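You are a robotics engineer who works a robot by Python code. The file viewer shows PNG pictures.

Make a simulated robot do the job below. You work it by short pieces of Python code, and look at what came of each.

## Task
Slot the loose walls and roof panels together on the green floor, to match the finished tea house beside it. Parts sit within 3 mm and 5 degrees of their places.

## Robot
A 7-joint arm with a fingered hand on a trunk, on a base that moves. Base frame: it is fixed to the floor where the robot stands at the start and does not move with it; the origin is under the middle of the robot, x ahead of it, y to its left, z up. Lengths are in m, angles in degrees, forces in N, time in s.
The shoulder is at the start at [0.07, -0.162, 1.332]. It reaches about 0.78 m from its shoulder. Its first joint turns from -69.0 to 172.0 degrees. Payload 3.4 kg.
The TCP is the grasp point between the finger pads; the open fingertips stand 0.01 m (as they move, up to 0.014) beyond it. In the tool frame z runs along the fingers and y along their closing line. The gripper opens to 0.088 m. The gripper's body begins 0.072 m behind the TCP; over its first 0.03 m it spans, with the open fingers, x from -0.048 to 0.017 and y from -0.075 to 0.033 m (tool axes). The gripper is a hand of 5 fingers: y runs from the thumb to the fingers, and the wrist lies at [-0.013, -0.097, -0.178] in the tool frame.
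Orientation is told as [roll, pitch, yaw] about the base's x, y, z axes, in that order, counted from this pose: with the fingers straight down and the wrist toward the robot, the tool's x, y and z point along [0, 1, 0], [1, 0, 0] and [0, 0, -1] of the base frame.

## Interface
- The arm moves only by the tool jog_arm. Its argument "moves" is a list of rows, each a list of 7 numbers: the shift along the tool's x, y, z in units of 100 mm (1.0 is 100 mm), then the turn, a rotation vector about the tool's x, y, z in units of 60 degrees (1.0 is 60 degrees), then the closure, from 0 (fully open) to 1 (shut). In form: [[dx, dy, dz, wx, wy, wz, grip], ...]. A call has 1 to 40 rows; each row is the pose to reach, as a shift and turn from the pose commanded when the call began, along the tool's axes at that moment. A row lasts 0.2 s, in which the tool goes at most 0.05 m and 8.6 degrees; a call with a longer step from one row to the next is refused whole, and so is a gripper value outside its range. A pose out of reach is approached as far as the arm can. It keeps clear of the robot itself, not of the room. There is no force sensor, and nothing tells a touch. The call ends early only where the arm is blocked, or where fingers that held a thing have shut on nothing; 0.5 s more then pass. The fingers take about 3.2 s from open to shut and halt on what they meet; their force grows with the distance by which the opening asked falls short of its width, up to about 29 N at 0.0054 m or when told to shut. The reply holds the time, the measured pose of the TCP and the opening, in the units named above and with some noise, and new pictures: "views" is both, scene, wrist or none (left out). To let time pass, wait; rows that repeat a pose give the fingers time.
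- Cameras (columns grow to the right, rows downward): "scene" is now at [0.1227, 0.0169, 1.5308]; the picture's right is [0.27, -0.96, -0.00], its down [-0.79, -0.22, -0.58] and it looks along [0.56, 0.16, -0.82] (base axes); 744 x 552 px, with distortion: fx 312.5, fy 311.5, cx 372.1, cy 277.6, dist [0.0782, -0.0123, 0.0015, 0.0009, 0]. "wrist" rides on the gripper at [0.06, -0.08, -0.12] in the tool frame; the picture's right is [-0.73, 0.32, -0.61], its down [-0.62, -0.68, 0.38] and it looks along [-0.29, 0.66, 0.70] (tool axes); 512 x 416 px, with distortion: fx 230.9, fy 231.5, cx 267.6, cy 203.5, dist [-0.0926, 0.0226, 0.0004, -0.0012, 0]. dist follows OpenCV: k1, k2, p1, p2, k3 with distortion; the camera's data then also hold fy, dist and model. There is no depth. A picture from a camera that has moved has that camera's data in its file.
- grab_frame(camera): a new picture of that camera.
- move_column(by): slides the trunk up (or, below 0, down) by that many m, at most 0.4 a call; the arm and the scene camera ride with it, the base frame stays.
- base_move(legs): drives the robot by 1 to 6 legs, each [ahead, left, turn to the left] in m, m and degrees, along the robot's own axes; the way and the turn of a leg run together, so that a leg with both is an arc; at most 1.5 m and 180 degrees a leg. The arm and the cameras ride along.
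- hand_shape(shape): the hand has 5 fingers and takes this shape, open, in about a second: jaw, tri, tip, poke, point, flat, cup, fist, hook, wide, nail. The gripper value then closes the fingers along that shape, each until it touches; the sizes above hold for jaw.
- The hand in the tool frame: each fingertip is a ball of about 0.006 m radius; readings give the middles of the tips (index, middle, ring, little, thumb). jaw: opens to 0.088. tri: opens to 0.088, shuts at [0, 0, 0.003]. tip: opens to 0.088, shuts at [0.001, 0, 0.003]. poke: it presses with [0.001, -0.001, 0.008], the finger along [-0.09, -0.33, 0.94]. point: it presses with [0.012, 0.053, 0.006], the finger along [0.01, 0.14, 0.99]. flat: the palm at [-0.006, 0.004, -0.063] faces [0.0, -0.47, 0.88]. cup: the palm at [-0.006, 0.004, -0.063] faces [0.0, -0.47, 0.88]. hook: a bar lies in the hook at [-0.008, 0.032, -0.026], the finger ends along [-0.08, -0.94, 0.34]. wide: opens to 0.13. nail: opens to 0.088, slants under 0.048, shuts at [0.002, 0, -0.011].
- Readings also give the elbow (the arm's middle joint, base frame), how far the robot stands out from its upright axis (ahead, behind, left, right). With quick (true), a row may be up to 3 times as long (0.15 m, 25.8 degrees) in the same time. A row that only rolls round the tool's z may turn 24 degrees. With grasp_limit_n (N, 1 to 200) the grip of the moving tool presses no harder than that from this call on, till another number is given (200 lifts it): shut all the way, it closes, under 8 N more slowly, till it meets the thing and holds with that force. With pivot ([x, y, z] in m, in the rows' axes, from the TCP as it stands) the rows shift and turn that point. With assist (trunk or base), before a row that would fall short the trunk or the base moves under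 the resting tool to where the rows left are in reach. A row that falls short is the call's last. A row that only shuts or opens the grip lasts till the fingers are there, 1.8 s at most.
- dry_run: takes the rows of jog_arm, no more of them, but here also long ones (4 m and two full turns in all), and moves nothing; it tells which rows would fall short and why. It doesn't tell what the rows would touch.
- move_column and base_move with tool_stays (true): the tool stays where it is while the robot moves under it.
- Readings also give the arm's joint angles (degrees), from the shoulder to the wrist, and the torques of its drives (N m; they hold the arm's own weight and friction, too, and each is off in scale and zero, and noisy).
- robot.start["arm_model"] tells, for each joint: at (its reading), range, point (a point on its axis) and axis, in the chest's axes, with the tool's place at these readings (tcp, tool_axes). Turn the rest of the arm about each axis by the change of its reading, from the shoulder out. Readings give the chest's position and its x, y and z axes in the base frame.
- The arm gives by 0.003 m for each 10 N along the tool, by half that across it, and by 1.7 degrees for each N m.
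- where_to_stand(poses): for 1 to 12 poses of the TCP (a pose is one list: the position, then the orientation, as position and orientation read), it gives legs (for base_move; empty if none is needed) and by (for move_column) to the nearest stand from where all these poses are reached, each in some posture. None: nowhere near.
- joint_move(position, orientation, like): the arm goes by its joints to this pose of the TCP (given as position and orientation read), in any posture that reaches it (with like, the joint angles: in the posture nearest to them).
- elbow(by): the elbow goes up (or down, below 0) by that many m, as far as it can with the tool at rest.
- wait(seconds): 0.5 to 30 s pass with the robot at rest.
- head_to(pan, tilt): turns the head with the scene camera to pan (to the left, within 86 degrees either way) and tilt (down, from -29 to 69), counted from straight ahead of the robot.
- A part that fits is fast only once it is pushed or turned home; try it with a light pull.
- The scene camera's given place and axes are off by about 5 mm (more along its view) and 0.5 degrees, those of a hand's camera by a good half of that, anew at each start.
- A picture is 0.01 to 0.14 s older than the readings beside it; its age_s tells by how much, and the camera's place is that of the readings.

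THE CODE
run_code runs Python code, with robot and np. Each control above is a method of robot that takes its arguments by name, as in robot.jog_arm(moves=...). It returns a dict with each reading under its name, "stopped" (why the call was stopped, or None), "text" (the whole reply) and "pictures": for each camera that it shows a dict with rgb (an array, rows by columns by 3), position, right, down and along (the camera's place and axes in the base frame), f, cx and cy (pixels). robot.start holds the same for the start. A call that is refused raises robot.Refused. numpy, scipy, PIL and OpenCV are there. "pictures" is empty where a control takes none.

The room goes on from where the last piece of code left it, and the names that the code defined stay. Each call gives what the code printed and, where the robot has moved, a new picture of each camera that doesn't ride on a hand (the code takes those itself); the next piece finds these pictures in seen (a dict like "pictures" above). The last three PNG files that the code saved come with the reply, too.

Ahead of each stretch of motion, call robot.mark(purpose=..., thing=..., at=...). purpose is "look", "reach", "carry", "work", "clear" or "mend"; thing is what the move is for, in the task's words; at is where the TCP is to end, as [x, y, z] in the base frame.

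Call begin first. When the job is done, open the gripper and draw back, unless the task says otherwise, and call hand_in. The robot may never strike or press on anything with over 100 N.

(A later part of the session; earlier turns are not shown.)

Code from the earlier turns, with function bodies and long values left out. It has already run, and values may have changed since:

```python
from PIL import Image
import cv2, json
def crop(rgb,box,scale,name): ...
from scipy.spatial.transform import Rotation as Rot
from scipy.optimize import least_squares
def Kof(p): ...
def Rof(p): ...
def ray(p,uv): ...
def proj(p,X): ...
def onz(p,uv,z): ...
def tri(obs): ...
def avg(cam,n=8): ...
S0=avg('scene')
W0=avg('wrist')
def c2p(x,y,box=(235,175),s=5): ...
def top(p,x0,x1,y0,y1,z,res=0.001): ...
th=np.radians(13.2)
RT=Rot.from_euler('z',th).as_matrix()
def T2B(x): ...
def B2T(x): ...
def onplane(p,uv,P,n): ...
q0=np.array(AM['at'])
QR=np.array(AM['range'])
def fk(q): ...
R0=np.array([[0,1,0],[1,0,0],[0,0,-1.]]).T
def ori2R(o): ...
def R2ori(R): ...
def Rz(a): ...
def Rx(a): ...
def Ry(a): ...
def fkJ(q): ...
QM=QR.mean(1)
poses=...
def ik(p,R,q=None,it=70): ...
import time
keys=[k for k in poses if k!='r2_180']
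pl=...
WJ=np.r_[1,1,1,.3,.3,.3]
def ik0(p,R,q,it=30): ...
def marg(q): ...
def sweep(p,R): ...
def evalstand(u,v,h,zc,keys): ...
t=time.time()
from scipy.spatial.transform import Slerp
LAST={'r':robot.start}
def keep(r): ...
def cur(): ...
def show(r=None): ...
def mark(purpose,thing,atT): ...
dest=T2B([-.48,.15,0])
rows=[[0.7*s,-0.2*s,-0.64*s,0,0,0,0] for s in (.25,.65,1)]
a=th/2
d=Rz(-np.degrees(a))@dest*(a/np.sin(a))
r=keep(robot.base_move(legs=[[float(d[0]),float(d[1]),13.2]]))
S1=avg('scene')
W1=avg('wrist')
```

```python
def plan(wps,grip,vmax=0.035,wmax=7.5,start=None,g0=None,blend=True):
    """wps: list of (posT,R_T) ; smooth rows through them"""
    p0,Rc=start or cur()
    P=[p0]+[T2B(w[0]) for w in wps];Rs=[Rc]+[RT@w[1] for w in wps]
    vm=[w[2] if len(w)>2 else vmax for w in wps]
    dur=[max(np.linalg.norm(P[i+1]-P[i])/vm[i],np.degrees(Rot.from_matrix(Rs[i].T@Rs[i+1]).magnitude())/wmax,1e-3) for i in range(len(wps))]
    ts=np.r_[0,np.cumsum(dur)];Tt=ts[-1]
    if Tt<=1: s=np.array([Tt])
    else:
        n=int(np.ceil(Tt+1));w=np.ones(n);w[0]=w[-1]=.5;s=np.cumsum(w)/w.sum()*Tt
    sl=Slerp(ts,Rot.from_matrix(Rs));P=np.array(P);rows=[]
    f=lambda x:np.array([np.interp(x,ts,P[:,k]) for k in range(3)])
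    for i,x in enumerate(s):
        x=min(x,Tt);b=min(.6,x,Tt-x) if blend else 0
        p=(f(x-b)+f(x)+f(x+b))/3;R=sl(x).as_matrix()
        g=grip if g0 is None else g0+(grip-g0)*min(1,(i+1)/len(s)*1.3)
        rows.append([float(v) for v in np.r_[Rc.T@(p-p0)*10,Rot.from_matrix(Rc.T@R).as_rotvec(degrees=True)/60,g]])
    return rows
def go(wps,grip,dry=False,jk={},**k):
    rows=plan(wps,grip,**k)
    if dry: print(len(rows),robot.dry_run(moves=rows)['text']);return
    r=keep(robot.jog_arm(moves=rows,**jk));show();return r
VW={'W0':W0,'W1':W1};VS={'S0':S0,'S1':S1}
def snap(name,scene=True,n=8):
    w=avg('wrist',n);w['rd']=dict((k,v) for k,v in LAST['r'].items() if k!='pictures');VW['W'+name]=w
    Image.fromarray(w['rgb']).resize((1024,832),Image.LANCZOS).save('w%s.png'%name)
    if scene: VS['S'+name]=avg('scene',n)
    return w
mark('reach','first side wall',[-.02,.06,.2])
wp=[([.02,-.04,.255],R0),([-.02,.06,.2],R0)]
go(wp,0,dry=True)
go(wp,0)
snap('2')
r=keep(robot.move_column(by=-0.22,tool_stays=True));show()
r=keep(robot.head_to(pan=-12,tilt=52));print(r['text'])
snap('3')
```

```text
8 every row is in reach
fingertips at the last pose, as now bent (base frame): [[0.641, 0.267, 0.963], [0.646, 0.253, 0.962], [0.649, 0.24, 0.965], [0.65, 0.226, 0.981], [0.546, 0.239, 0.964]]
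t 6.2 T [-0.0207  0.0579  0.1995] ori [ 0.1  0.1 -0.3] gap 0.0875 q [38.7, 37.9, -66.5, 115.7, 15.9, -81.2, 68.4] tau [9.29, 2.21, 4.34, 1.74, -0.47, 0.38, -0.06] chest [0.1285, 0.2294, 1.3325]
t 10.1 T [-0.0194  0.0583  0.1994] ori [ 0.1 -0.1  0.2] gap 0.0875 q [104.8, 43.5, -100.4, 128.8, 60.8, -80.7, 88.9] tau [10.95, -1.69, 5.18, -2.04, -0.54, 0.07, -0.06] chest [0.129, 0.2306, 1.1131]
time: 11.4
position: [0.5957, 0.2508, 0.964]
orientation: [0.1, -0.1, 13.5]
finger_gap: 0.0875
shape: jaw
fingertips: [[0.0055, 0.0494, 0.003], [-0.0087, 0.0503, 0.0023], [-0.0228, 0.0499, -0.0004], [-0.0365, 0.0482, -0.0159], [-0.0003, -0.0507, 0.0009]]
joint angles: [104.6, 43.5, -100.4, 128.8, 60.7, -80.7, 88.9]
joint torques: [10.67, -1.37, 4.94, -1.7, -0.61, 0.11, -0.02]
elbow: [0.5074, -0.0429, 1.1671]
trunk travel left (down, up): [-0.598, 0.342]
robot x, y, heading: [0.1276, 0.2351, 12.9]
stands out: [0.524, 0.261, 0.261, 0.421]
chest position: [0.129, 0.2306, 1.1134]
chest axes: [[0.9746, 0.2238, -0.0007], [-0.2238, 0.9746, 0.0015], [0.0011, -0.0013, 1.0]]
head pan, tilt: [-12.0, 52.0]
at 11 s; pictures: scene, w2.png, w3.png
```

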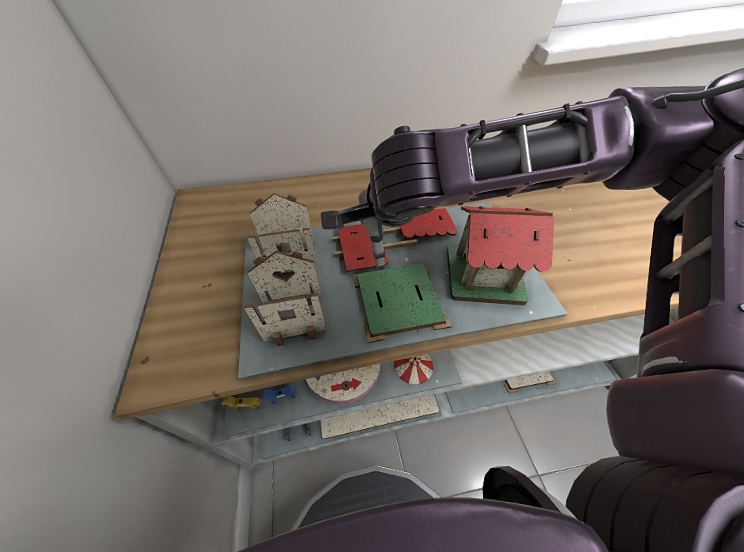

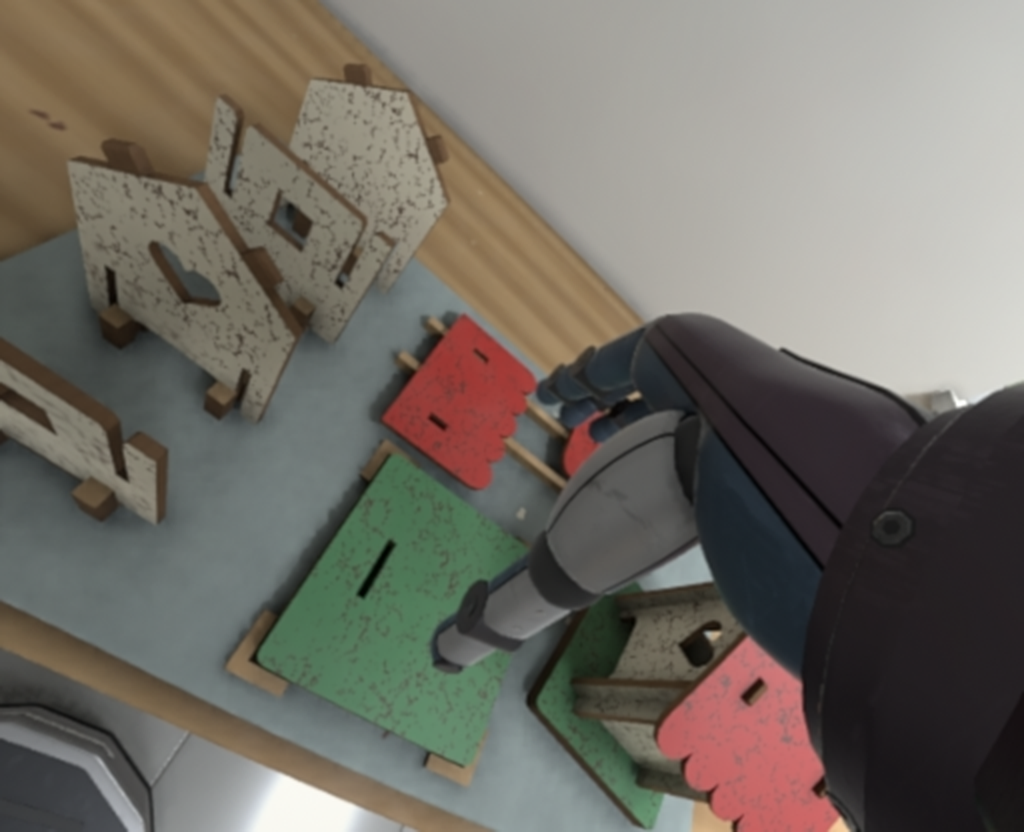

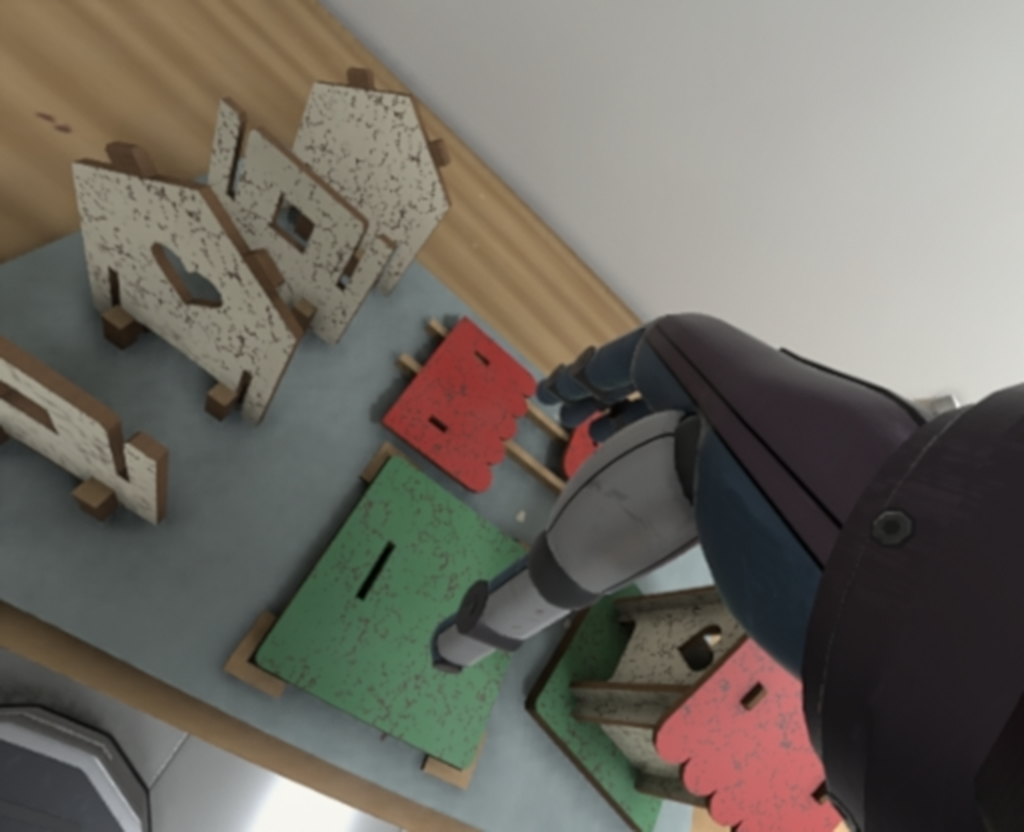

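```python
from PIL import ImageDraw
def zoom(p,box,s,name,grid=10,gam=0.8,ret=False):
    x0,y0,x1,y1=box
    a=(255*(p['rgb']/255.)**gam).astype(np.uint8)
    im=Image.fromarray(a).crop(box).resize(((x1-x0)*s,(y1-y0)*s),Image.BICUBIC);d=ImageDraw.Draw(im)
    if grid:
        for x in range(-(-x0//grid)*grid,x1,grid): X=(x-x0+.5)*s;d.line([X,0,X,6],fill='yellow');d.text((X-8,7),str(x),fill='yellow')
        for y in range(-(-y0//grid)*grid,y1,grid): Y=(y-y0+.5)*s;d.line([0,Y,6,Y],fill='yellow');d.text((8,Y-5),str(y),fill='yellow')
    if ret:return im
    im.save(name)
zoom(VS['S3'],(230,185,390,355),7,'a.png')
zoom(VW['W3'],(0,20,240,270),5,'b.png')
zoom(VW['W1'],(0,110,290,416),4,'c.png')
ps=[robot.grab_frame(camera='wrist')['pictures']['wrist'] for i in range(10)]
print(np.std([p['position'] for p in ps],0),np.std([p['along'] for p in ps],0),np.std([p['rgb'].astype(float) for p in ps],0).mean())
r=robot.grab_frame(camera='wrist');print(r.keys())
import os;print(os.cpu_count())
```

```text
[0. 0. 0.] [0. 0. 0.] 4.538743998030999
dict_keys(['stopped', 'text', 'taken', 'pictures'])
2
at 11 s; pictures: a.png, b.png, c.png
```

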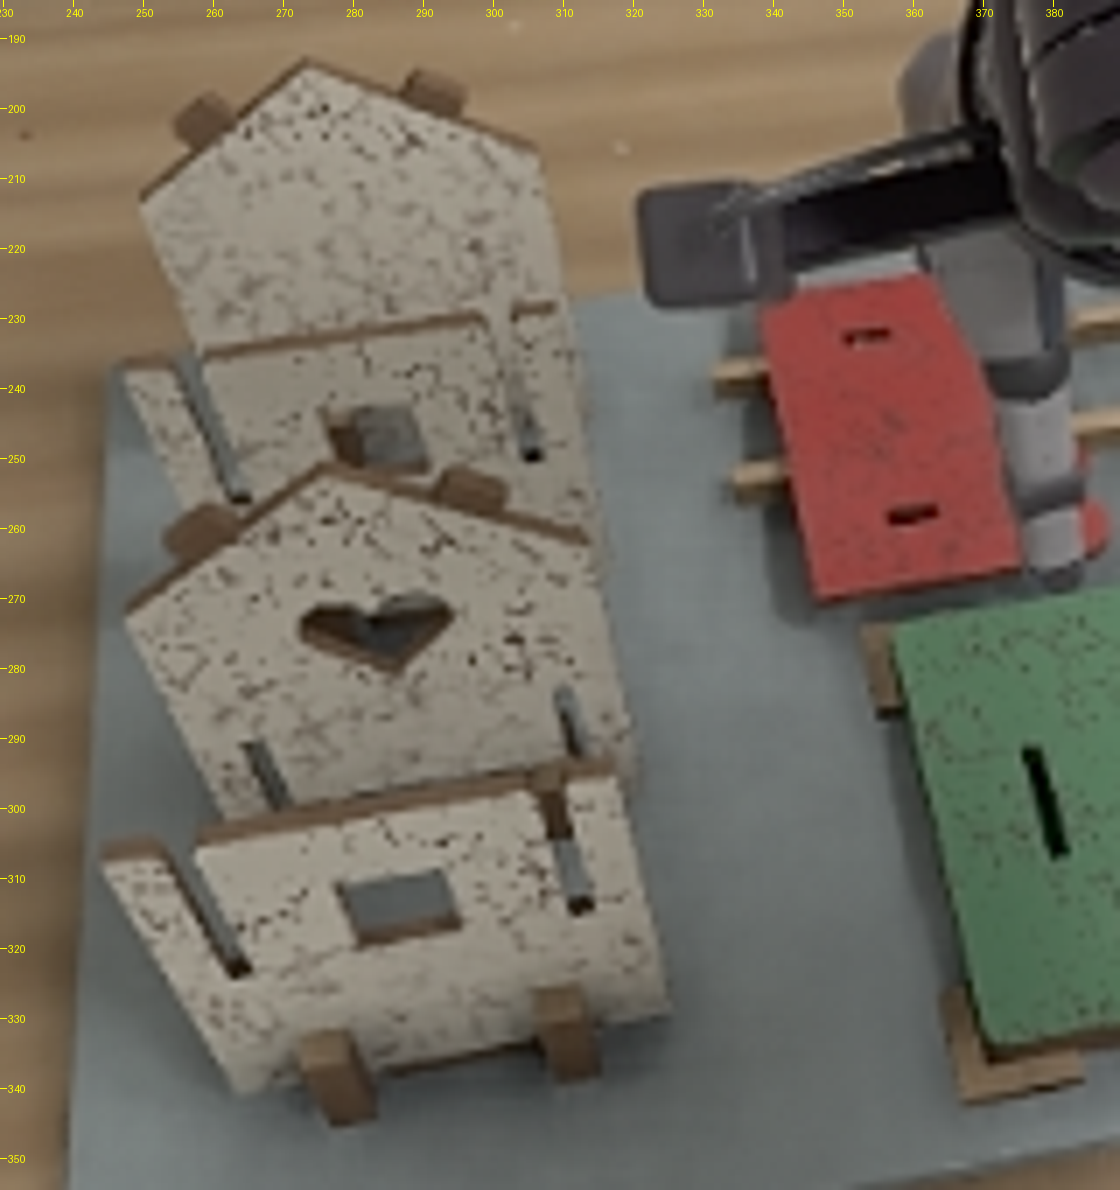

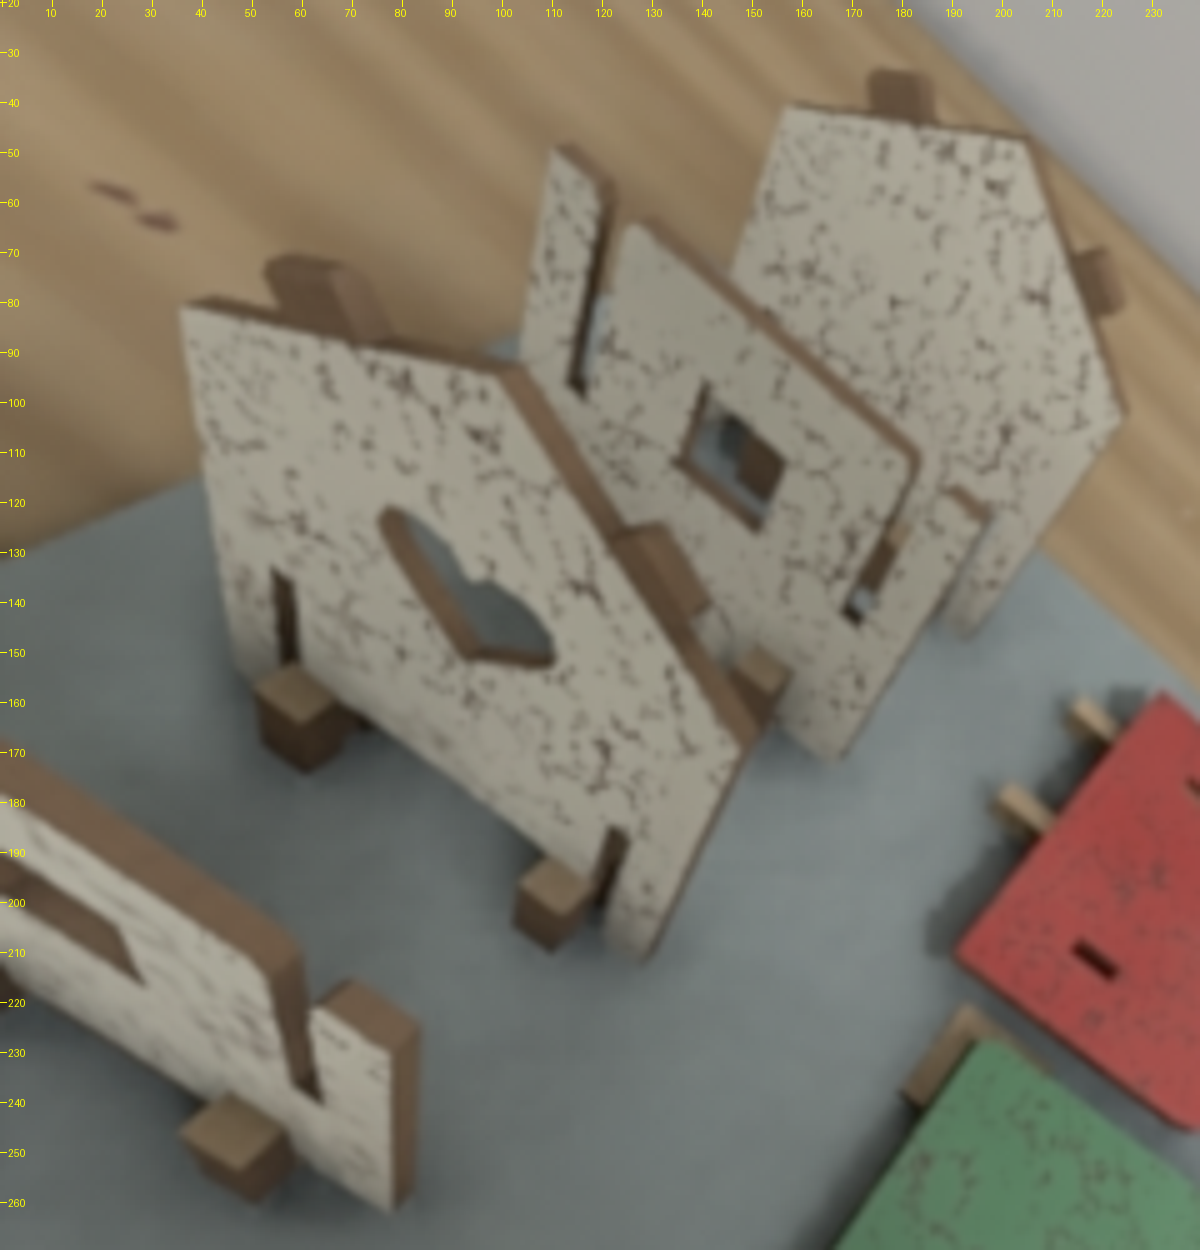

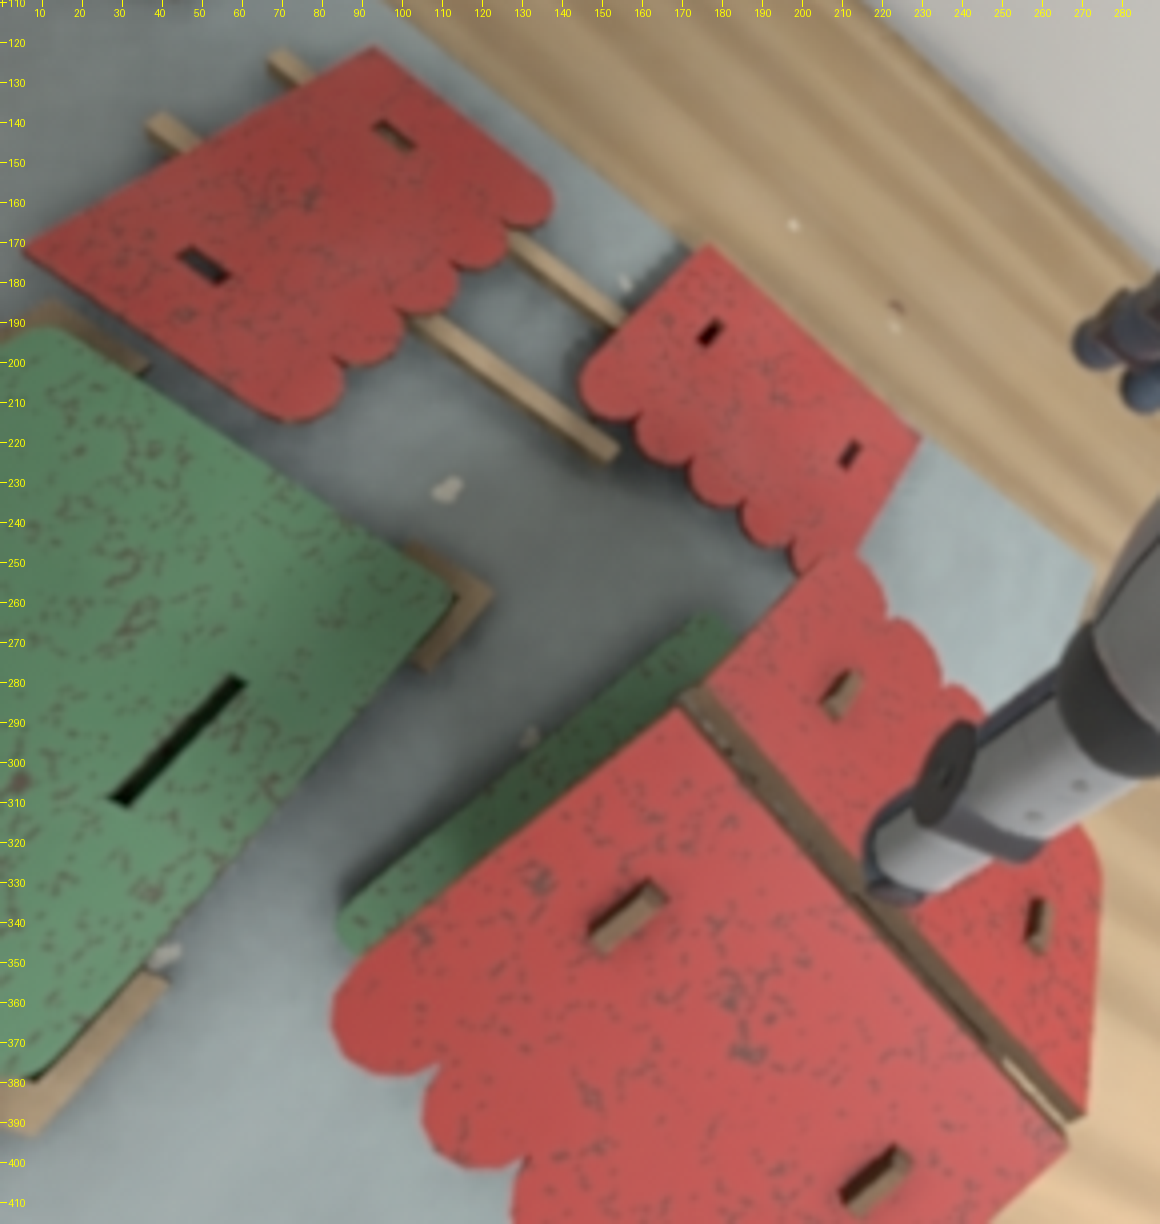

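```python
src=r'''
from scipy.ndimage import map_coordinates
from scipy.special import erf
def H(p,R):
    M=np.eye(4);M[:3,:3]=R;M[:3,3]=p;return M
def H6(x): return H(x[:3],cv2.Rodrigues(np.radians(np.array(x[3:6],float)))[0])   # mm, deg
inv=np.linalg.inv
def camT(p): return H(B2T(p['position'])*1000,RT.T@Rof(p))
def ap(M,X): return np.asarray(X,float)@M[:3,:3].T+M[:3,3]
# shapes: loops in local xy (outer CCW, holes CW), thickness along local z, centred. flag: use edge starting at this vertex
def rect(x0,x1,y0,y1): return [(x0,y0,1),(x0,y1,1),(x1,y1,1),(x1,y0,1)]
def shape(kind,P):
    g=lambda k:P[k][0]
    if kind=='floor':
        a=g('FL')/2;b=g('FW')/2;c=3
        L=[[(-a+c,-b,1),(a-c,-b,0),(a,-b+c,1),(a,b-c,0),(a-c,b,1),(-a+c,b,0),(-a,b-c,1),(-a,-b+c,0)]]
        for s in(1,-1): L.append(rect(-g('sl')/2,g('sl')/2,s*g('ss')/2-g('sw')/2,s*g('ss')/2+g('sw')/2))
        t=g('Ft')
    elif kind=='wall':
        a=g('Ww')/2;h=g('Hw');s=g('ws')/2;w=g('wsw')/2;d=g('wsd');tw=g('tw')/2;tt=g('th');c=g('ch')
        L=[[(-a,0,1),(-tw,0,1),(-tw,-tt+2,0),(-tw+2,-tt,1),(tw-2,-tt,0),(tw,-tt+2,1),(tw,0,1),(a,0,1),(a,h,1),(s+w+c,h,0),(s+w,h-c,1),(s+w,d,1),(s-w,d,1),(s-w,h-c,0),(s-w-c,h,1),(-s+w+c,h,0),(-s+w,h-c,1),(-s+w,d,1),(-s-w,d,1),(-s-w,h-c,0),(-s-w-c,h,1),(-a,h,1)],rect(-g('wiw')/2,g('wiw')/2,g('wi0'),g('wi1'))]
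        L[0]=[L[0][0]]+L[0][7:]
        t=g('t')
    elif kind=='wtab':
        tw=g('tw')/2;tt=g('th')
        L=[[(-tw,0,1),(-tw,-tt+2,0),(-tw+1.5,-tt,1),(tw-1.5,-tt,0),(tw,-tt+2,1),(tw,0,0)]];t=g('tt')
    elif kind=='gable':
        a=g('Gw')/2;s=g('ss')/2;w=g('gsw')/2;d=g('gsd');c=g('ch')
        L=[[(-a,0,1),(-s-w-c,0,0),(-s-w,c,1),(-s-w,d,1),(-s+w,d,1),(-s+w,c,0),(-s+w+c,0,1),(s-w-c,0,0),(s-w,c,1),(s-w,d,1),(s+w,d,1),(s+w,c,0),(s+w+c,0,1),(a,0,1),(a,g('Ge'),1),(0,g('Ga'),1),(-a,g('Ge'),1)]];t=g('t')
    elif kind in('gtabR','gtabL'):
        a=g('Gw')/2;e=np.array([a,g('Ge')-g('Ga')]);e/=np.linalg.norm(e);n=np.array([-e[1],e[0]]);A=np.array([0,g('Ga')])
        s=g('gs');w=g('gtw')/2;h=g('gth')
        q=[A+e*x+n*y for x,y in[(s-w,0),(s+w,0),(s+w,h-2),(s+w-1.2,h),(s-w+1.2,h),(s-w,h-2)]]
        if kind=='gtabL': q=[q[i]*[-1,1] for i in(1,0,5,4,3,2)]
        L=[[(*x,f) for x,f in zip(q,(0,1,0,1,0,1))]];t=g('gtt')
    elif kind=='roof':   # ridge edge on y=0, scallops toward -y
        a=g('Rl')/2;r=a/5;W=g('Rw');o=[(a,0,1),(-a,0,1)]
        for i in range(5):
            angs=np.linspace(180 if i==0 else 195,360 if i==4 else 345,9)
            for k,an in enumerate(angs): o.append((-a+r+2*r*i+r*np.cos(np.radians(an)),-W+r+r*np.sin(np.radians(an)),int(1<=k<=6 or (i==4 and k==8))))
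        L=[o]+[rect(s*g('ws')/2-g('rhw')/2,s*g('ws')/2+g('rhw')/2,-g('rs')-g('rhl')/2,-g('rs')+g('rhl')/2) for s in(1,-1)];t=g('Rt')
    Vx=[];nx=[];fl=[]
    for l in L:
        b=len(Vx);n=len(l)
        for i,q in enumerate(l): Vx.append(q[:2]);nx.append(b+(i+1)%n);fl.append(q[2])
    return np.array(Vx,float),np.array(nx),np.array(fl),t
SUB={'wall':['wall','wtab'],'gable':['gable','gtabR','gtabL'],'floor':['floor'],'roof':['roof']}
def toolT(v,P):
    w=v if v['cam']=='w' else VIEWS[v['mate']]
    return camT(w)@inv(HE)@H6(P['d'+w['name']])
def camM(v,P):
    if v['cam']=='w': return toolT(v,P)@HE@H6(P['he'])
    return camT(v)@H6(P['hs'])@H6(P['d'+v['name']])
def partM(key,P,v=None):
    kind,M0,fr=PARTS[key];x=P[key];M=H(M0[:3,3]+x[:3],H6(x)[:3,:3]@M0[:3,:3])
    return toolT(v,P)@M if (fr=='tool' and v is not None) else M
def pj(v,Xc):
    z=np.maximum(Xc[:,2],1);x=Xc[:,0]/z;y=Xc[:,1]/z;k1,k2,p1,p2,_=v['dist'];r=x*x+y*y;rr=np.minimum(r,3);f=1+k1*rr+k2*rr*rr
    return np.c_[v['f']*(x*f+2*p1*x*y+p2*(r+2*x*x))+v['cx'],v['fy']*(y*f+p1*(r+2*y*y)+2*p2*x*y)+v['cy']]
def pw(v,X): return pj(v,ap(inv(camM(v,PAR)),np.atleast_2d(X)))
def rayT(v,uv):
    M=camM(v,PAR);d=(ray(v,uv)@Rof(v))@M[:3,:3].T;return M[:3,3],d
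def onT(v,uv,P0,n):
    o,d=rayT(v,uv);n=np.array(n,float);return o+d*(((np.array(P0)-o)@n)/(d@n))[...,None]
def triT(obs):
    A=np.zeros((3,3));b=np.zeros(3)
    for v,uv in obs:
        o,d=rayT(v,uv);M=np.eye(3)-np.outer(d,d);A+=M;b+=M@o
    X=np.linalg.solve(A,b);return X.round(1),[np.round(pw(v,X)[0]-uv,1) for v,uv in obs]
def inside(Vx,nx,Q):
    A=Vx[None];B=Vx[nx][None];q=Q[:,None]
    c=((A[...,1]>q[...,1])!=(B[...,1]>q[...,1]))&(q[...,0]<(B[...,0]-A[...,0])*(q[...,1]-A[...,1])/(B[...,1]-A[...,1]+1e-12)+A[...,0])
    return c.sum(1)%2==1
def occl(o,X,sh,eps=.8):
    Vx,nx,fl,t=sh;D=X-o;Ln=np.linalg.norm(D,axis=1);out=np.zeros(len(X),bool)
    for z in np.linspace(-t/2,t/2,5):
        s=(z-o[2])/(D[:,2]+1e-12);m=(s>0)&((1-s)*Ln>eps)
        if m.any(): out[m]|=inside(Vx,nx,(o+D[m]*s[m,None])[:,:2])
    return out
def samples(v,P,step=3.):
    C=camM(v,P);Ci=inv(C);out=[];objs=[(key,k,partM(key,P,v),shape(k,P)) for key in v['parts'] for k in SUB[PARTS[key][0]]]
    Hh,Ww=v['rgb'].shape[:2]
    for key,k,M,sh in objs:
        Vx,nx,fl,t=sh;o=ap(inv(M),C[:3,3]);sg=np.sign(o[2]);A=Ci@M;rows=[]
        uv=pj(v,ap(A,np.c_[Vx,np.full(len(Vx),sg*t/2)]))
        for i in np.where(fl)[0]:
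            l=min(np.linalg.norm(uv[nx[i]]-uv[i]),600);e=Vx[nx[i]]-Vx[i];nn=np.array([e[1],-e[0]])/np.linalg.norm(e)
            sc=(k=='roof' and 1<i<46)
            if l<(1.2 if sc else 3.5):continue
            n=max(1,int((l-3)/step));fr=.5+(np.arange(n)-(n-1)/2)*step/l
            vis=(o[:2]-Vx[i])@nn>0
            for f in fr:
                rows.append((i,f,sg,vis,0,*nn))
                if vis: rows.append((i,f,-sg,vis,1,*nn))
        if not rows: continue
        r=np.array(rows);i=r[:,0].astype(int);f=r[:,1:2];xy=Vx[i]*(1-f)+Vx[nx[i]]*f;X=np.c_[xy,r[:,2]*t/2];N3=np.c_[r[:,5:7],0*f];T3=np.c_[-r[:,6],r[:,5],0*f]
        Xc=ap(A,X);u=pj(v,Xc);tg=pj(v,ap(A,X+T3*.2))-u;tg/=np.linalg.norm(tg,axis=1)[:,None]+1e-12;nr=np.c_[tg[:,1],-tg[:,0]]
        sc=np.sum((pj(v,ap(A,X+N3*.2))-u)*nr,1)/.2;nr*=np.sign(sc)[:,None]
        wd=np.abs(np.sum((pj(v,ap(A,X*[1,1,-1]))-u)*nr,1))*r[:,3]
        ok=(Xc[:,2]>20)&(u[:,0]>4)&(u[:,0]<Ww-5)&(u[:,1]>4)&(u[:,1]<Hh-5)&(np.linalg.norm(Xc[:,:2],axis=1)<1.8*Xc[:,2])
        if v.get('mask') is not None: ok&=v['mask'][np.clip(u[:,1].round().astype(int),0,Hh-1),np.clip(u[:,0].round().astype(int),0,Ww-1)]
        Xw=ap(M,X+N3*.05)
        for key2,k2,M2,sh2 in objs:
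            Mi=inv(M2);same=(key2==key and k2==k)
            for dpx in ((0,) if same else (0,2,-2)):
                if not ok.any():break
                Xq=Xw[ok]+(np.c_[nr[ok],0*wd[ok]]*dpx*Xc[ok,2:3]/v['f'])@C[:3,:3].T
                ok[np.where(ok)[0][occl(ap(Mi,C[:3,3]),ap(Mi,Xq),sh2,.8 if dpx==0 else 6)]]=False
        if ok.any(): out.append(dict(key=key,k=k,i=i[ok],f=f[ok],sg=r[ok,2],far=r[ok,4]>0,u=u[ok],n=nr[ok],wd=wd[ok]))
    return out
def measure(v,P,rng):
    img=v['rgb'].astype(np.float32);sig=v.get('sig',.95 if v['cam']=='w' else .55);res=[]
    for s in samples(v,P):
        tab='tab' in s['k'];thin=s['wd']<3.2*sig
        use=(s['far']|(s['wd']==0)) if tab else ~(s['far']&thin)
        if s['k'] in v.get('skip',()) or s['key'] in v.get('skip',()) or not use.any():continue
        s={k:(x[use] if isinstance(x,np.ndarray) else x) for k,x in s.items()};thin=thin[use]
        wd=np.where(thin&(not tab),s['wd'],0);hw=2.3*sig+.3
        ds=np.arange(-rng,rng+.01,.25 if rng>2 else .125);xs=-hw+np.linspace(0,1,13)[None]*(2*hw+wd[:,None])
        tg=np.c_[-s['n'][:,1],s['n'][:,0]];pos=s['u'][:,None,None]+(ds[None,:,None]+xs[:,None,:])[...,None]*s['n'][:,None,None]
        I=0
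        for a in(-1,0,1):
            q=(pos+a*tg[:,None,None]).astype(np.float32).reshape(len(tg),-1,2)
            I=I+cv2.remap(img,q[...,0],q[...,1],cv2.INTER_CUBIC,borderMode=cv2.BORDER_REPLICATE).reshape(len(tg),len(ds),13,3)/3
        Ph=lambda x:.5+.5*erf(x/sig/2**.5)
        B=np.stack([1-Ph(xs),Ph(xs)-Ph(xs-wd[:,None]),Ph(xs-wd[:,None])],-1)
        brown=np.array([72,50,34.]);lam=3.
        G=np.einsum('nxa,nxb->nab',B,B);G[:,1,1]+=lam
        rhs=np.einsum('nxa,ndxc->ndac',B,I);rhs[:,:,1]+=lam*brown
        c=np.einsum('nab,ndbc->ndac',inv(G),rhs)
        e=((I-np.einsum('nxa,ndac->ndxc',B,c))**2).sum((2,3))+lam*((c[:,:,1]-brown)**2).sum(-1)
        var=((I-I.mean(2,keepdims=True))**2).sum((2,3))
        sc=(e+250)/(var+250)
        ci=c[:,:,0];co=c[:,:,2];cs=ci/(ci.sum(-1,keepdims=True)+1e-6);br=ci.mean(-1)
        isbrown=(cs[...,0]>.37)&(cs[...,0]<.56)&(br<125)
        oth=np.where((wd>1)[:,None,None],c[:,:,1],co)
        if tab: good=isbrown
        else:
            if s['k']=='floor': fc=(cs[...,1]>.38)&((ci[...,1]-ci[...,0])>(co[...,1]-co[...,0])+6)
            elif s['k']=='roof': fc=(cs[...,0]>.45)&((ci[...,0]-ci[...,1])>(co[...,0]-co[...,1])+15)
            else: fc=(cs[...,0]>.335)&(cs[...,0]<.40)&(br>50)&((br>oth.mean(-1))|(co[...,2]>co[...,0])|(co[...,0]>1.4*co[...,2])&(co[...,0]>120))
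            good=np.where(s['far'][:,None],isbrown,fc)
        sc=np.where(good,sc,9);j=(sc*(1+.3*(ds/rng)**2)).argmin(1);n=np.arange(len(j));jm=np.clip(j,1,len(ds)-2)
        ok=(j==jm)&(sc[n,j]<.22)&(sc[n,jm-1]<9)&(sc[n,jm+1]<9)
        s['m']=s['u']+ds[j][:,None]*s['n'];s['w']=1/(.22+1.5*sc[n,j]+.12*(wd>.3)+.15*tab)
        if ok.any(): res.append({k:(x[ok] if isinstance(x,np.ndarray) else x) for k,x in s.items()})
    return res
_SC={}
def shapec(k,P):
    key=(k,tuple(P[n][0] for n in SHP))
    if key not in _SC:
        if len(_SC)>3000:_SC.clear()
        _SC[key]=shape(k,P)
    return _SC[key]
def resid(v,P,ms,wt=True):
    Ci=inv(camM(v,P));out=[np.zeros(0)]
    for s in ms:
        Vx,nx,fl,t=shapec(s['k'],P);X=np.c_[Vx[s['i']]*(1-s['f'])+Vx[nx[s['i']]]*s['f'],s['sg']*t/2]
        out.append(np.sum((pj(v,ap(Ci@partM(s['key'],P,v),X))-s['m'])*s['n'],1)*(s['w'] if wt else 1))
    return np.concatenate(out)
SD={}
def fit(names,free,rngs=(3,2,1.5),verbose=True):
    idx=[(k,i) for k in free for i in range(len(PAR[k])) if PRI[k][1][i]>0]
    mu=np.array([PRI[k][0][i] for k,i in idx]);sd=np.array([PRI[k][1][i] for k,i in idx])
    for rng in rngs:
        MS={n:measure(VIEWS[n],PAR,rng) for n in names};Js=[];rs=[]
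        for n in names:
            v=VIEWS[n];v['ms']=MS[n];r=resid(v,PAR,MS[n]);J=np.zeros((len(r),len(idx)))
            for c,(k,i) in enumerate(idx):
                if k in SHP or k in v['parts'] or k in('he','hs','d'+n,'d'+v.get('mate','')):
                    PAR[k][i]+=.01;J[:,c]=(resid(v,PAR,MS[n])-r)/.01;PAR[k][i]-=.01
            Js.append(J);rs.append(r)
        J=np.vstack(Js);r=np.concatenate(rs);x=np.array([PAR[k][i] for k,i in idx]);dx=np.zeros(len(x))
        for it in range(12):
            cs=max(1.2,rng*2*.7**it);w=.25/(1+((r+J@dx)/cs)**2)
            A=(J.T*w)@J+np.diag(1/sd**2);dx=-np.linalg.solve(A,(J.T*w)@r+(x-mu)/sd**2)
        for (k,i),d in zip(idx,dx):PAR[k][i]+=d
    for (k,i),s in zip(idx,np.sqrt(np.diag(inv(A)))): SD.setdefault(k,np.zeros(len(PAR[k])))[i]=s
    if verbose:
        print({n:(len(r:=resid(VIEWS[n],PAR,MS[n],False)),round(float(np.median(np.abs(r))),2) if len(r) else None) for n in names})
def setp(k,val,sd):
    PAR[k]=np.array(np.atleast_1d(val),float);PRI[k]=(PAR[k].copy(),np.array(np.atleast_1d(sd),float))
def addpart(key,kind,M,sd,fr='T'): PARTS[key]=(kind,np.array(M),fr);setp(key,np.zeros(6),sd)
def addview(name,p,parts,mask=None,sd=None,**k):
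    v=dict(p);v.update(name=name,cam='w' if name[0]=='W' else 's',parts=list(parts),mask=mask,**k)
    if v['cam']=='s':v['mate']='W'+name[1:]
    VIEWS[name]=v;setp('d'+name,np.zeros(6),sd or [.4]*3+[.1]*3);return v
def pmask(shape_,*polys):
    m=np.ones(shape_,np.uint8)
    for q in polys: cv2.fillPoly(m,[np.array(q,np.int32)],0)
    return cv2.erode(m,np.ones((5,5),np.uint8))>0
def over(name,box,s,fn,meas=True,extra=None):
    v=VIEWS[name];im=zoom(v,box,s,None,ret=True,grid=10 if s>3 else 20);d=ImageDraw.Draw(im);f=lambda u:((u[0]-box[0]+.5)*s,(u[1]-box[1]+.5)*s)
    for q in samples(v,PAR,1.5):
        for u in q['u']: x,y=f(u);d.rectangle([x-.5,y-.5,x+.5,y+.5],fill='cyan')
    if meas:
        for q in v.get('ms',[]):
            for u in q['m']: x,y=f(u);d.rectangle([x-1,y-1,x+1,y+1],fill='magenta')
    if extra is not None:
        for u in pw(v,extra): x,y=f(u);d.ellipse([x-2,y-2,x+2,y+2],outline='yellow')
    im.save(fn)
def rep(*keys):
    for k in keys:
        if k in PARTS: print(k,partM(k,PAR)[:3,3].round(2),'rot',PAR[k][3:].round(2),'sd',SD.get(k,np.zeros(1)).round(2))
        else: print(k,PAR[k].round(2),'sd',SD.get(k,np.zeros(1)).round(2))
'''
open('lib.py','w').write(src);exec(src)
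PAR={};PRI={};PARTS={};VIEWS={}
sh0=dict(FL=(150,3),FW=(150,3),Ft=(11,3),sl=(41,3),ss=(85,3),sw=(6,1.5),Ww=(115,3),Hw=(114,3),ws=(83,3),wsw=(6,1.5),wsd=(57,3),tw=(40,0),th=(10,0),tt=(5,0),ch=(2,0),wiw=(26,3),wi0=(62,3),wi1=(90,3),t=(5.5,1.5),
 Gw=(116,3),gsw=(6,1.5),gsd=(58,3),Ge=(116,3),Ga=(156,3),gs=(36,3),gtw=(14,2),gth=(9,3),gtt=(5,1),Rl=(138,3),Rw=(95,3),rs=(36,3),rhw=(6.5,1.5),rhl=(16,2),Rt=(5.5,1.5))
SHP=list(sh0)
for k,(a,b) in sh0.items(): setp(k,a,b)
hes=[inv(H(B2T(r['position'])*1000,RT.T@ori2R(r['orientation'])))@camT(w) for w,r in[(W0,robot.start),(VW['W2'],VW['W2']['rd']),(VW['W3'],VW['W3']['rd'])]]
for h in hes: print(h[:3,3],Rot.from_matrix(h[:3,:3]).as_rotvec(degrees=True))
HE=H(np.mean([h[:3,3] for h in hes],0),Rot.from_matrix([h[:3,:3] for h in hes]).mean().as_matrix())
setp('he',np.zeros(6),[3,3,4,.35,.35,.35]);setp('hs',np.zeros(6),[5,5,8,.5,.5,.5])
RW=np.array([[0,-1,0],[0,0,1],[-1,0,0.]]).T   # local x=-v, y=up, z=-u
handmask=pmask((416,512),[(266,186),(325,156),(345,153),(395,172),(465,195),(512,188),(512,416),(400,416),(398,340),(370,315),(345,280),(300,305),(262,327),(225,340),(213,330),(214,312),(232,288),(262,272),(280,235),(290,222),(276,212),(266,204)])
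allp=['F','w1','g1','w2','g2','r1','r2']
addview('W1',W1,allp,handmask);addview('W2',VW['W2'],allp,handmask);addview('W3',VW['W3'],allp,handmask)
addview('S0',S0,allp,pmask((552,744),[(410,225),(470,225),(470,300),(395,300)]),sd=[4,4,1,.3,.3,.3]);addview('S1',S1,allp);addview('S3',VS['S3'],allp,pmask((552,744),[(320,210),(400,120),(744,60),(744,180),(450,205),(385,228),(386,268),(374,269),(362,228),(320,230)]))
v=VIEWS
for nm,obs in [('g1 apex',[('W3',(99,94)),('S3',(275.5,253))]),('g1 L',[('W3',(36,81)),('S3',(247,273))]),('g1 R',[('W3',(148,169)),('S3',(314,263))]),('w1 TR',[('W3',(77.5,230)),('S3',(317.5,295.5))]),('w1 BR',[('W3',(77.5,262)),('S3',(325.5,329))]),('w2 TL',[('W3',(110,50)),('S3',(246.5,237.5))]),('g2 apex',[('W3',(204,48)),('S3',(273,194.5))]),
 ('r1 FL',[('W3',(190,211)),('S3',(346,271)),('W1',(5,172))]),('r1 BL',[('W3',(232,157)),('S3',(337.5,228.5)),('W1',(93,120.5))]),('slotL b',[('W3',(195,272)),('S3',(377,291))])]:
    print(nm,triT([(v[a],b) for a,b in obs]))
```

```text
[  59.8  -80.6 -120.2] [-39.2989  45.5963 136.0435]
[  60.8779  -81.0044 -119.8527] [-39.3943  45.7134 136.0701]
[  59.6797  -80.4351 -120.4366] [-39.3999  45.6506 136.251 ]
g1 apex (array([ 14.9, 208.1, 173. ]), [array([ 0.8, -2.6]), array([0.6, 1. ])])
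g1 L (array([ 18.1, 264.3, 131.2]), [array([ 0.5, -3.5]), array([1. , 1.3])])
g1 R (array([  5.6, 152.1, 147.5]), [array([0.1, 0.2]), array([-0.1, -0. ])])
w1 TR (array([-59.8, 154.2, 143.8]), [array([0.6, 0.8]), array([-0.4, -0.1])])
w1 BR (array([-58.9, 155.1,  33.3]), [array([0.9, 0.9]), array([-0.7, -0. ])])
w2 TL (array([ 95.7, 265.3, 138.2]), [array([ 2.2, -3.4]), array([0.7, 2.2])])
g2 apex (array([181.9, 212.6, 161.6]), [array([ 3. , -0.9]), array([-0.7,  1.9])])
r1 FL (array([73.8, 95.1, 23.1]), [array([ 2.7, -0.4]), array([-0.2,  1.7]), array([-0.9, -1.2])])
r1 BL (array([211.9,  94.7,  23.3]), [array([1.5, 0.5]), array([-0.8,  0.9]), array([ 0. , -0.5])])
slotL b (array([-1.6, 46.3, 40.4]), [array([2.9, 0.9]), array([-1.6,  0.9])])
at 11 s; pictures: none, as the robot has not moved
```

```python
addpart('F','floor',H([0,0,7.5],np.eye(3)),[10,10,10,.05,.05,3])
for k,kind,u,z in[('w1','wall',-44,12),('g1','gable',36,4),('w2','wall',116,12),('g2','gable',196,4)]: addpart(k,kind,H([u,214,z],RW),[10,10,10,.5,2,3])
addpart('r1','roof',H([154,95,15],np.eye(3)),[10,10,10,.1,.1,5])
addpart('r2','roof',H([245,-125,15],Rz(-90-6)),[10,10,10,.1,.1,5])
def vert(key,i,sg=1):
    Vx,nx,fl,t=shape(PARTS[key][0],PAR);return ap(partM(key,PAR),np.r_[Vx[i],sg*t/2])
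pts=[('g1',15,'W3',(99,94)),('g1',15,'S3',(275.5,253)),('g1',16,'W3',(36,81)),('g1',16,'S3',(247,273)),('g1',14,'W3',(148,169)),('g1',14,'S3',(314,263)),('g1',13,'W3',(128,213)),
('w1',2,'W3',(77.5,230)),('w1',2,'S3',(317.5,295.5)),('w1',1,'W3',(77.5,262)),('w1',1,'S3',(325.5,329)),('w1',0,'S3',(263.5,341)),('w1',15,'S3',(244,308)),
('w2',15,'W3',(110,50)),('w2',15,'S3',(246.5,237.5)),('w2',1,'W3',(166,173)),('w2',2,'S3',(309,229)),('g2',15,'W3',(204,48)),('g2',15,'S3',(273,194.5)),('g2',16,'W3',(156,41)),('g2',14,'W3',(224,102)),('g2',13,'W3',(192,148)),('g2',16,'S3',(249,214)),
('r1',1,'W3',(190,211)),('r1',1,'S3',(346,271)),('r1',1,'W1',(5,172)),('r1',0,'W3',(232,157)),('r1',0,'S3',(337.5,228.5)),('r1',0,'W1',(93,120.5)),('r2',1,'W1',(177,170)),('r2',0,'W1',(229.5,218.5)),
('F',12,'W1',(31.5,312)),('F',13,'W1',(26,309)),('F',14,'W1',(57,277.5)),('F',15,'W1',(61.5,280.5)),('F',10,'S3',(375.3,291.3)),('F',8,'S3',(382.5,306.8)),
('g1',15,'S0',c2p(212,286)),('g1',16,'S0',c2p(131,331)),('g2',15,'S0',c2p(276,85)),('w1',15,'S0',c2p(86,439)),('w1',1,'S0',c2p(345,567)),('r1',1,'S0',c2p(483,390)),('r1',0,'S0',c2p(508,230)),('r2',1,'S0',c2p(735,206))]
def ptfit(pts,free):
    idx=[(k,i) for k in free for i in range(len(PAR[k])) if PRI[k][1][i]>0]
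    def f(x):
        for (k,i),a in zip(idx,x):PAR[k][i]=a
        return np.r_[np.concatenate([(pw(VIEWS[n],vert(k,i))[0]-uv)/.6 for k,i,n,uv in pts]),[(PAR[k][i]-PRI[k][0][i])/PRI[k][1][i] for k,i in idx]]
    r=least_squares(f,[PAR[k][i] for k,i in idx]);print(np.abs(f(r.x)[:2*len(pts)]*.6).reshape(-1,2).max(1).round(1))
vs=list(VIEWS);ptfit(pts,allp+['he','hs']+['d'+n for n in vs])
rep(*allp,'he','hs')
t=time.time();fit(vs,allp+SHP+['he','hs']+['d'+n for n in vs],rngs=(3,2,1.5,1.2));print(time.time()-t)
rep(*allp,'he','hs',*['d'+n for n in vs]);print({k:round(PAR[k][0],1) for k in SHP})
over('W3',(0,20,290,400),4,'a.png');over('W1',(0,110,290,416),4,'b.png');over('S3',(230,185,470,355),6,'c.png')
```

```text
[0.7 0.3 0.5 0.1 0.2 0.4 0.2 0.1 0.  0.1 0.2 0.  0.1 0.3 0.6 0.1 0.2 0.2 0.3 0.1 0.3 0.2 0.2 0.6 0.4 0.4 0.9 0.6 0.7 0.3 0.3 0.4 0.5 0.6 0.7 0.2 0.4 0.7 0.5
 0.2 0.4 0.6 0.1 0.1 0.4]
F [-9.78  0.47 12.29] rot [ 0.    0.   -0.11] sd [0.]
w1 [-48.69 215.34  11.66] rot [ 0.25  0.16 -0.1 ] sd [0.]
g1 [ 32.03 214.55  -0.02] rot [-0.27  0.23 -0.3 ] sd [0.]
w2 [110.57 214.52  10.89] rot [-0.08  0.87  0.16] sd [0.]
g2 [192.47 215.74  -1.54] rot [0.1  0.96 1.07] sd [0.]
r1 [147.86  95.14  15.11] rot [-0.   -0.04 -0.22] sd [0.]
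r2 [ 246.47 -123.67    6.95] rot [ 0.   -0.    0.35] sd [0.]
he [ 3.15 -2.05  2.45 -0.13 -0.05  0.1 ] sd [0.]
hs [-1.56  2.49 -1.04 -0.14 -0.04 -0.07] sd [0.]
{'W1': (341, 0.09), 'W2': (687, 0.08), 'W3': (673, 0.08), 'S0': (288, 0.08), 'S1': (373, 0.08), 'S3': (407, 0.08)}
4.93391489982605
F [-10.4    0.52   9.69] rot [ 0.    0.   -0.16] sd [2.05 1.88 2.48 0.05 0.05 0.18]
w1 [-49.64 215.88  10.5 ] rot [-0.03 -0.04 -0.15] sd [2.01 1.93 2.53 0.18 0.16 0.18]
g1 [ 30.82 216.03   1.61] rot [ 0.13 -0.14 -0.02] sd [2.08 1.99 2.65 0.19 0.24 0.19]
w2 [110.81 215.62  10.38] rot [ 0.05 -0.26 -0.23] sd [2.16 2.07 2.63 0.22 0.34 0.27]
g2 [190.76 215.27   2.05] rot [ 0.06 -0.27  0.08] sd [2.21 2.16 2.69 0.23 0.27 0.34]
r1 [148.11  96.08  15.95] rot [ 0.01 -0.01 -0.16] sd [2.12 2.04 2.59 0.1  0.09 0.18]
r2 [ 244.41 -127.16    9.14] rot [0.02 0.01 1.11] sd [2.41 2.13 2.79 0.1  0.1  0.36]
he [ 2.51 -1.61  1.81 -0.05  0.02  0.05] sd [1.93 1.83 2.35 0.15 0.13 0.13]
hs [-0.63  3.87 -3.33 -0.16 -0.07 -0.08] sd [1.83 2.28 2.58 0.15 0.14 0.16]
dW1 [ 0.02 -0.01 -0.23 -0.03  0.04 -0.04] sd [0.37 0.38 0.37 0.09 0.08 0.07]
dW2 [-0.44  0.53  0.39  0.   -0.06  0.05] sd [0.29 0.28 0.29 0.07 0.07 0.06]
dW3 [ 0.4  -0.48 -0.18  0.04  0.02 -0.01] sd [0.28 0.28 0.29 0.07 0.07 0.06]
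dS0 [ 1.63 -0.45 -0.09 -0.01 -0.07 -0.01] sd [2.36 2.   0.84 0.13 0.15 0.1 ]
dS1 [ 0.09  0.03  0.06 -0.02  0.06 -0.01] sd [0.39 0.39 0.38 0.08 0.08 0.08]
dS3 [-0.11  0.   -0.05  0.01 -0.06  0.01] sd [0.39 0.39 0.38 0.08 0.08 0.08]
{'FL': np.float64(150.6), 'FW': np.float64(149.3), 'Ft': np.float64(14.3), 'sl': np.float64(39.9), 'ss': np.float64(83.5), 'sw': np.float64(6.8), 'Ww': np.float64(116.3), 'Hw': np.float64(115.4), 'ws': np.float64(83.9), 'wsw': np.float64(6.2), 'wsd': np.float64(57.3), 'tw': np.float64(40.0), 'th': np.float64(10.0), 'tt': np.float64(5.0), 'ch': np.float64(2.0), 'wiw': np.float64(25.7), 'wi0': np.float64(60.2), 'wi1': np.float64(89.6), 't': np.float64(5.9), 'Gw': np.float64(116.2), 'gsw': np.float64(6.3), 'gsd': np.float64(57.4), 'Ge': np.float64(114.6), 'Ga': np.float64(155.7), 'gs': np.float64(36.1), 'gtw': np.float64(15.9), 'gth': np.float64(10.3), 'gtt': np.float64(5.2), 'Rl': np.float64(139.7), 'Rw': np.float64(97.1), 'rs': np.float64(35.4), 'rhw': np.float64(7.0), 'rhl': np.float64(16.3), 'Rt': np.float64(5.4)}
at 11 s; pictures: a.png, b.png, c.png
```

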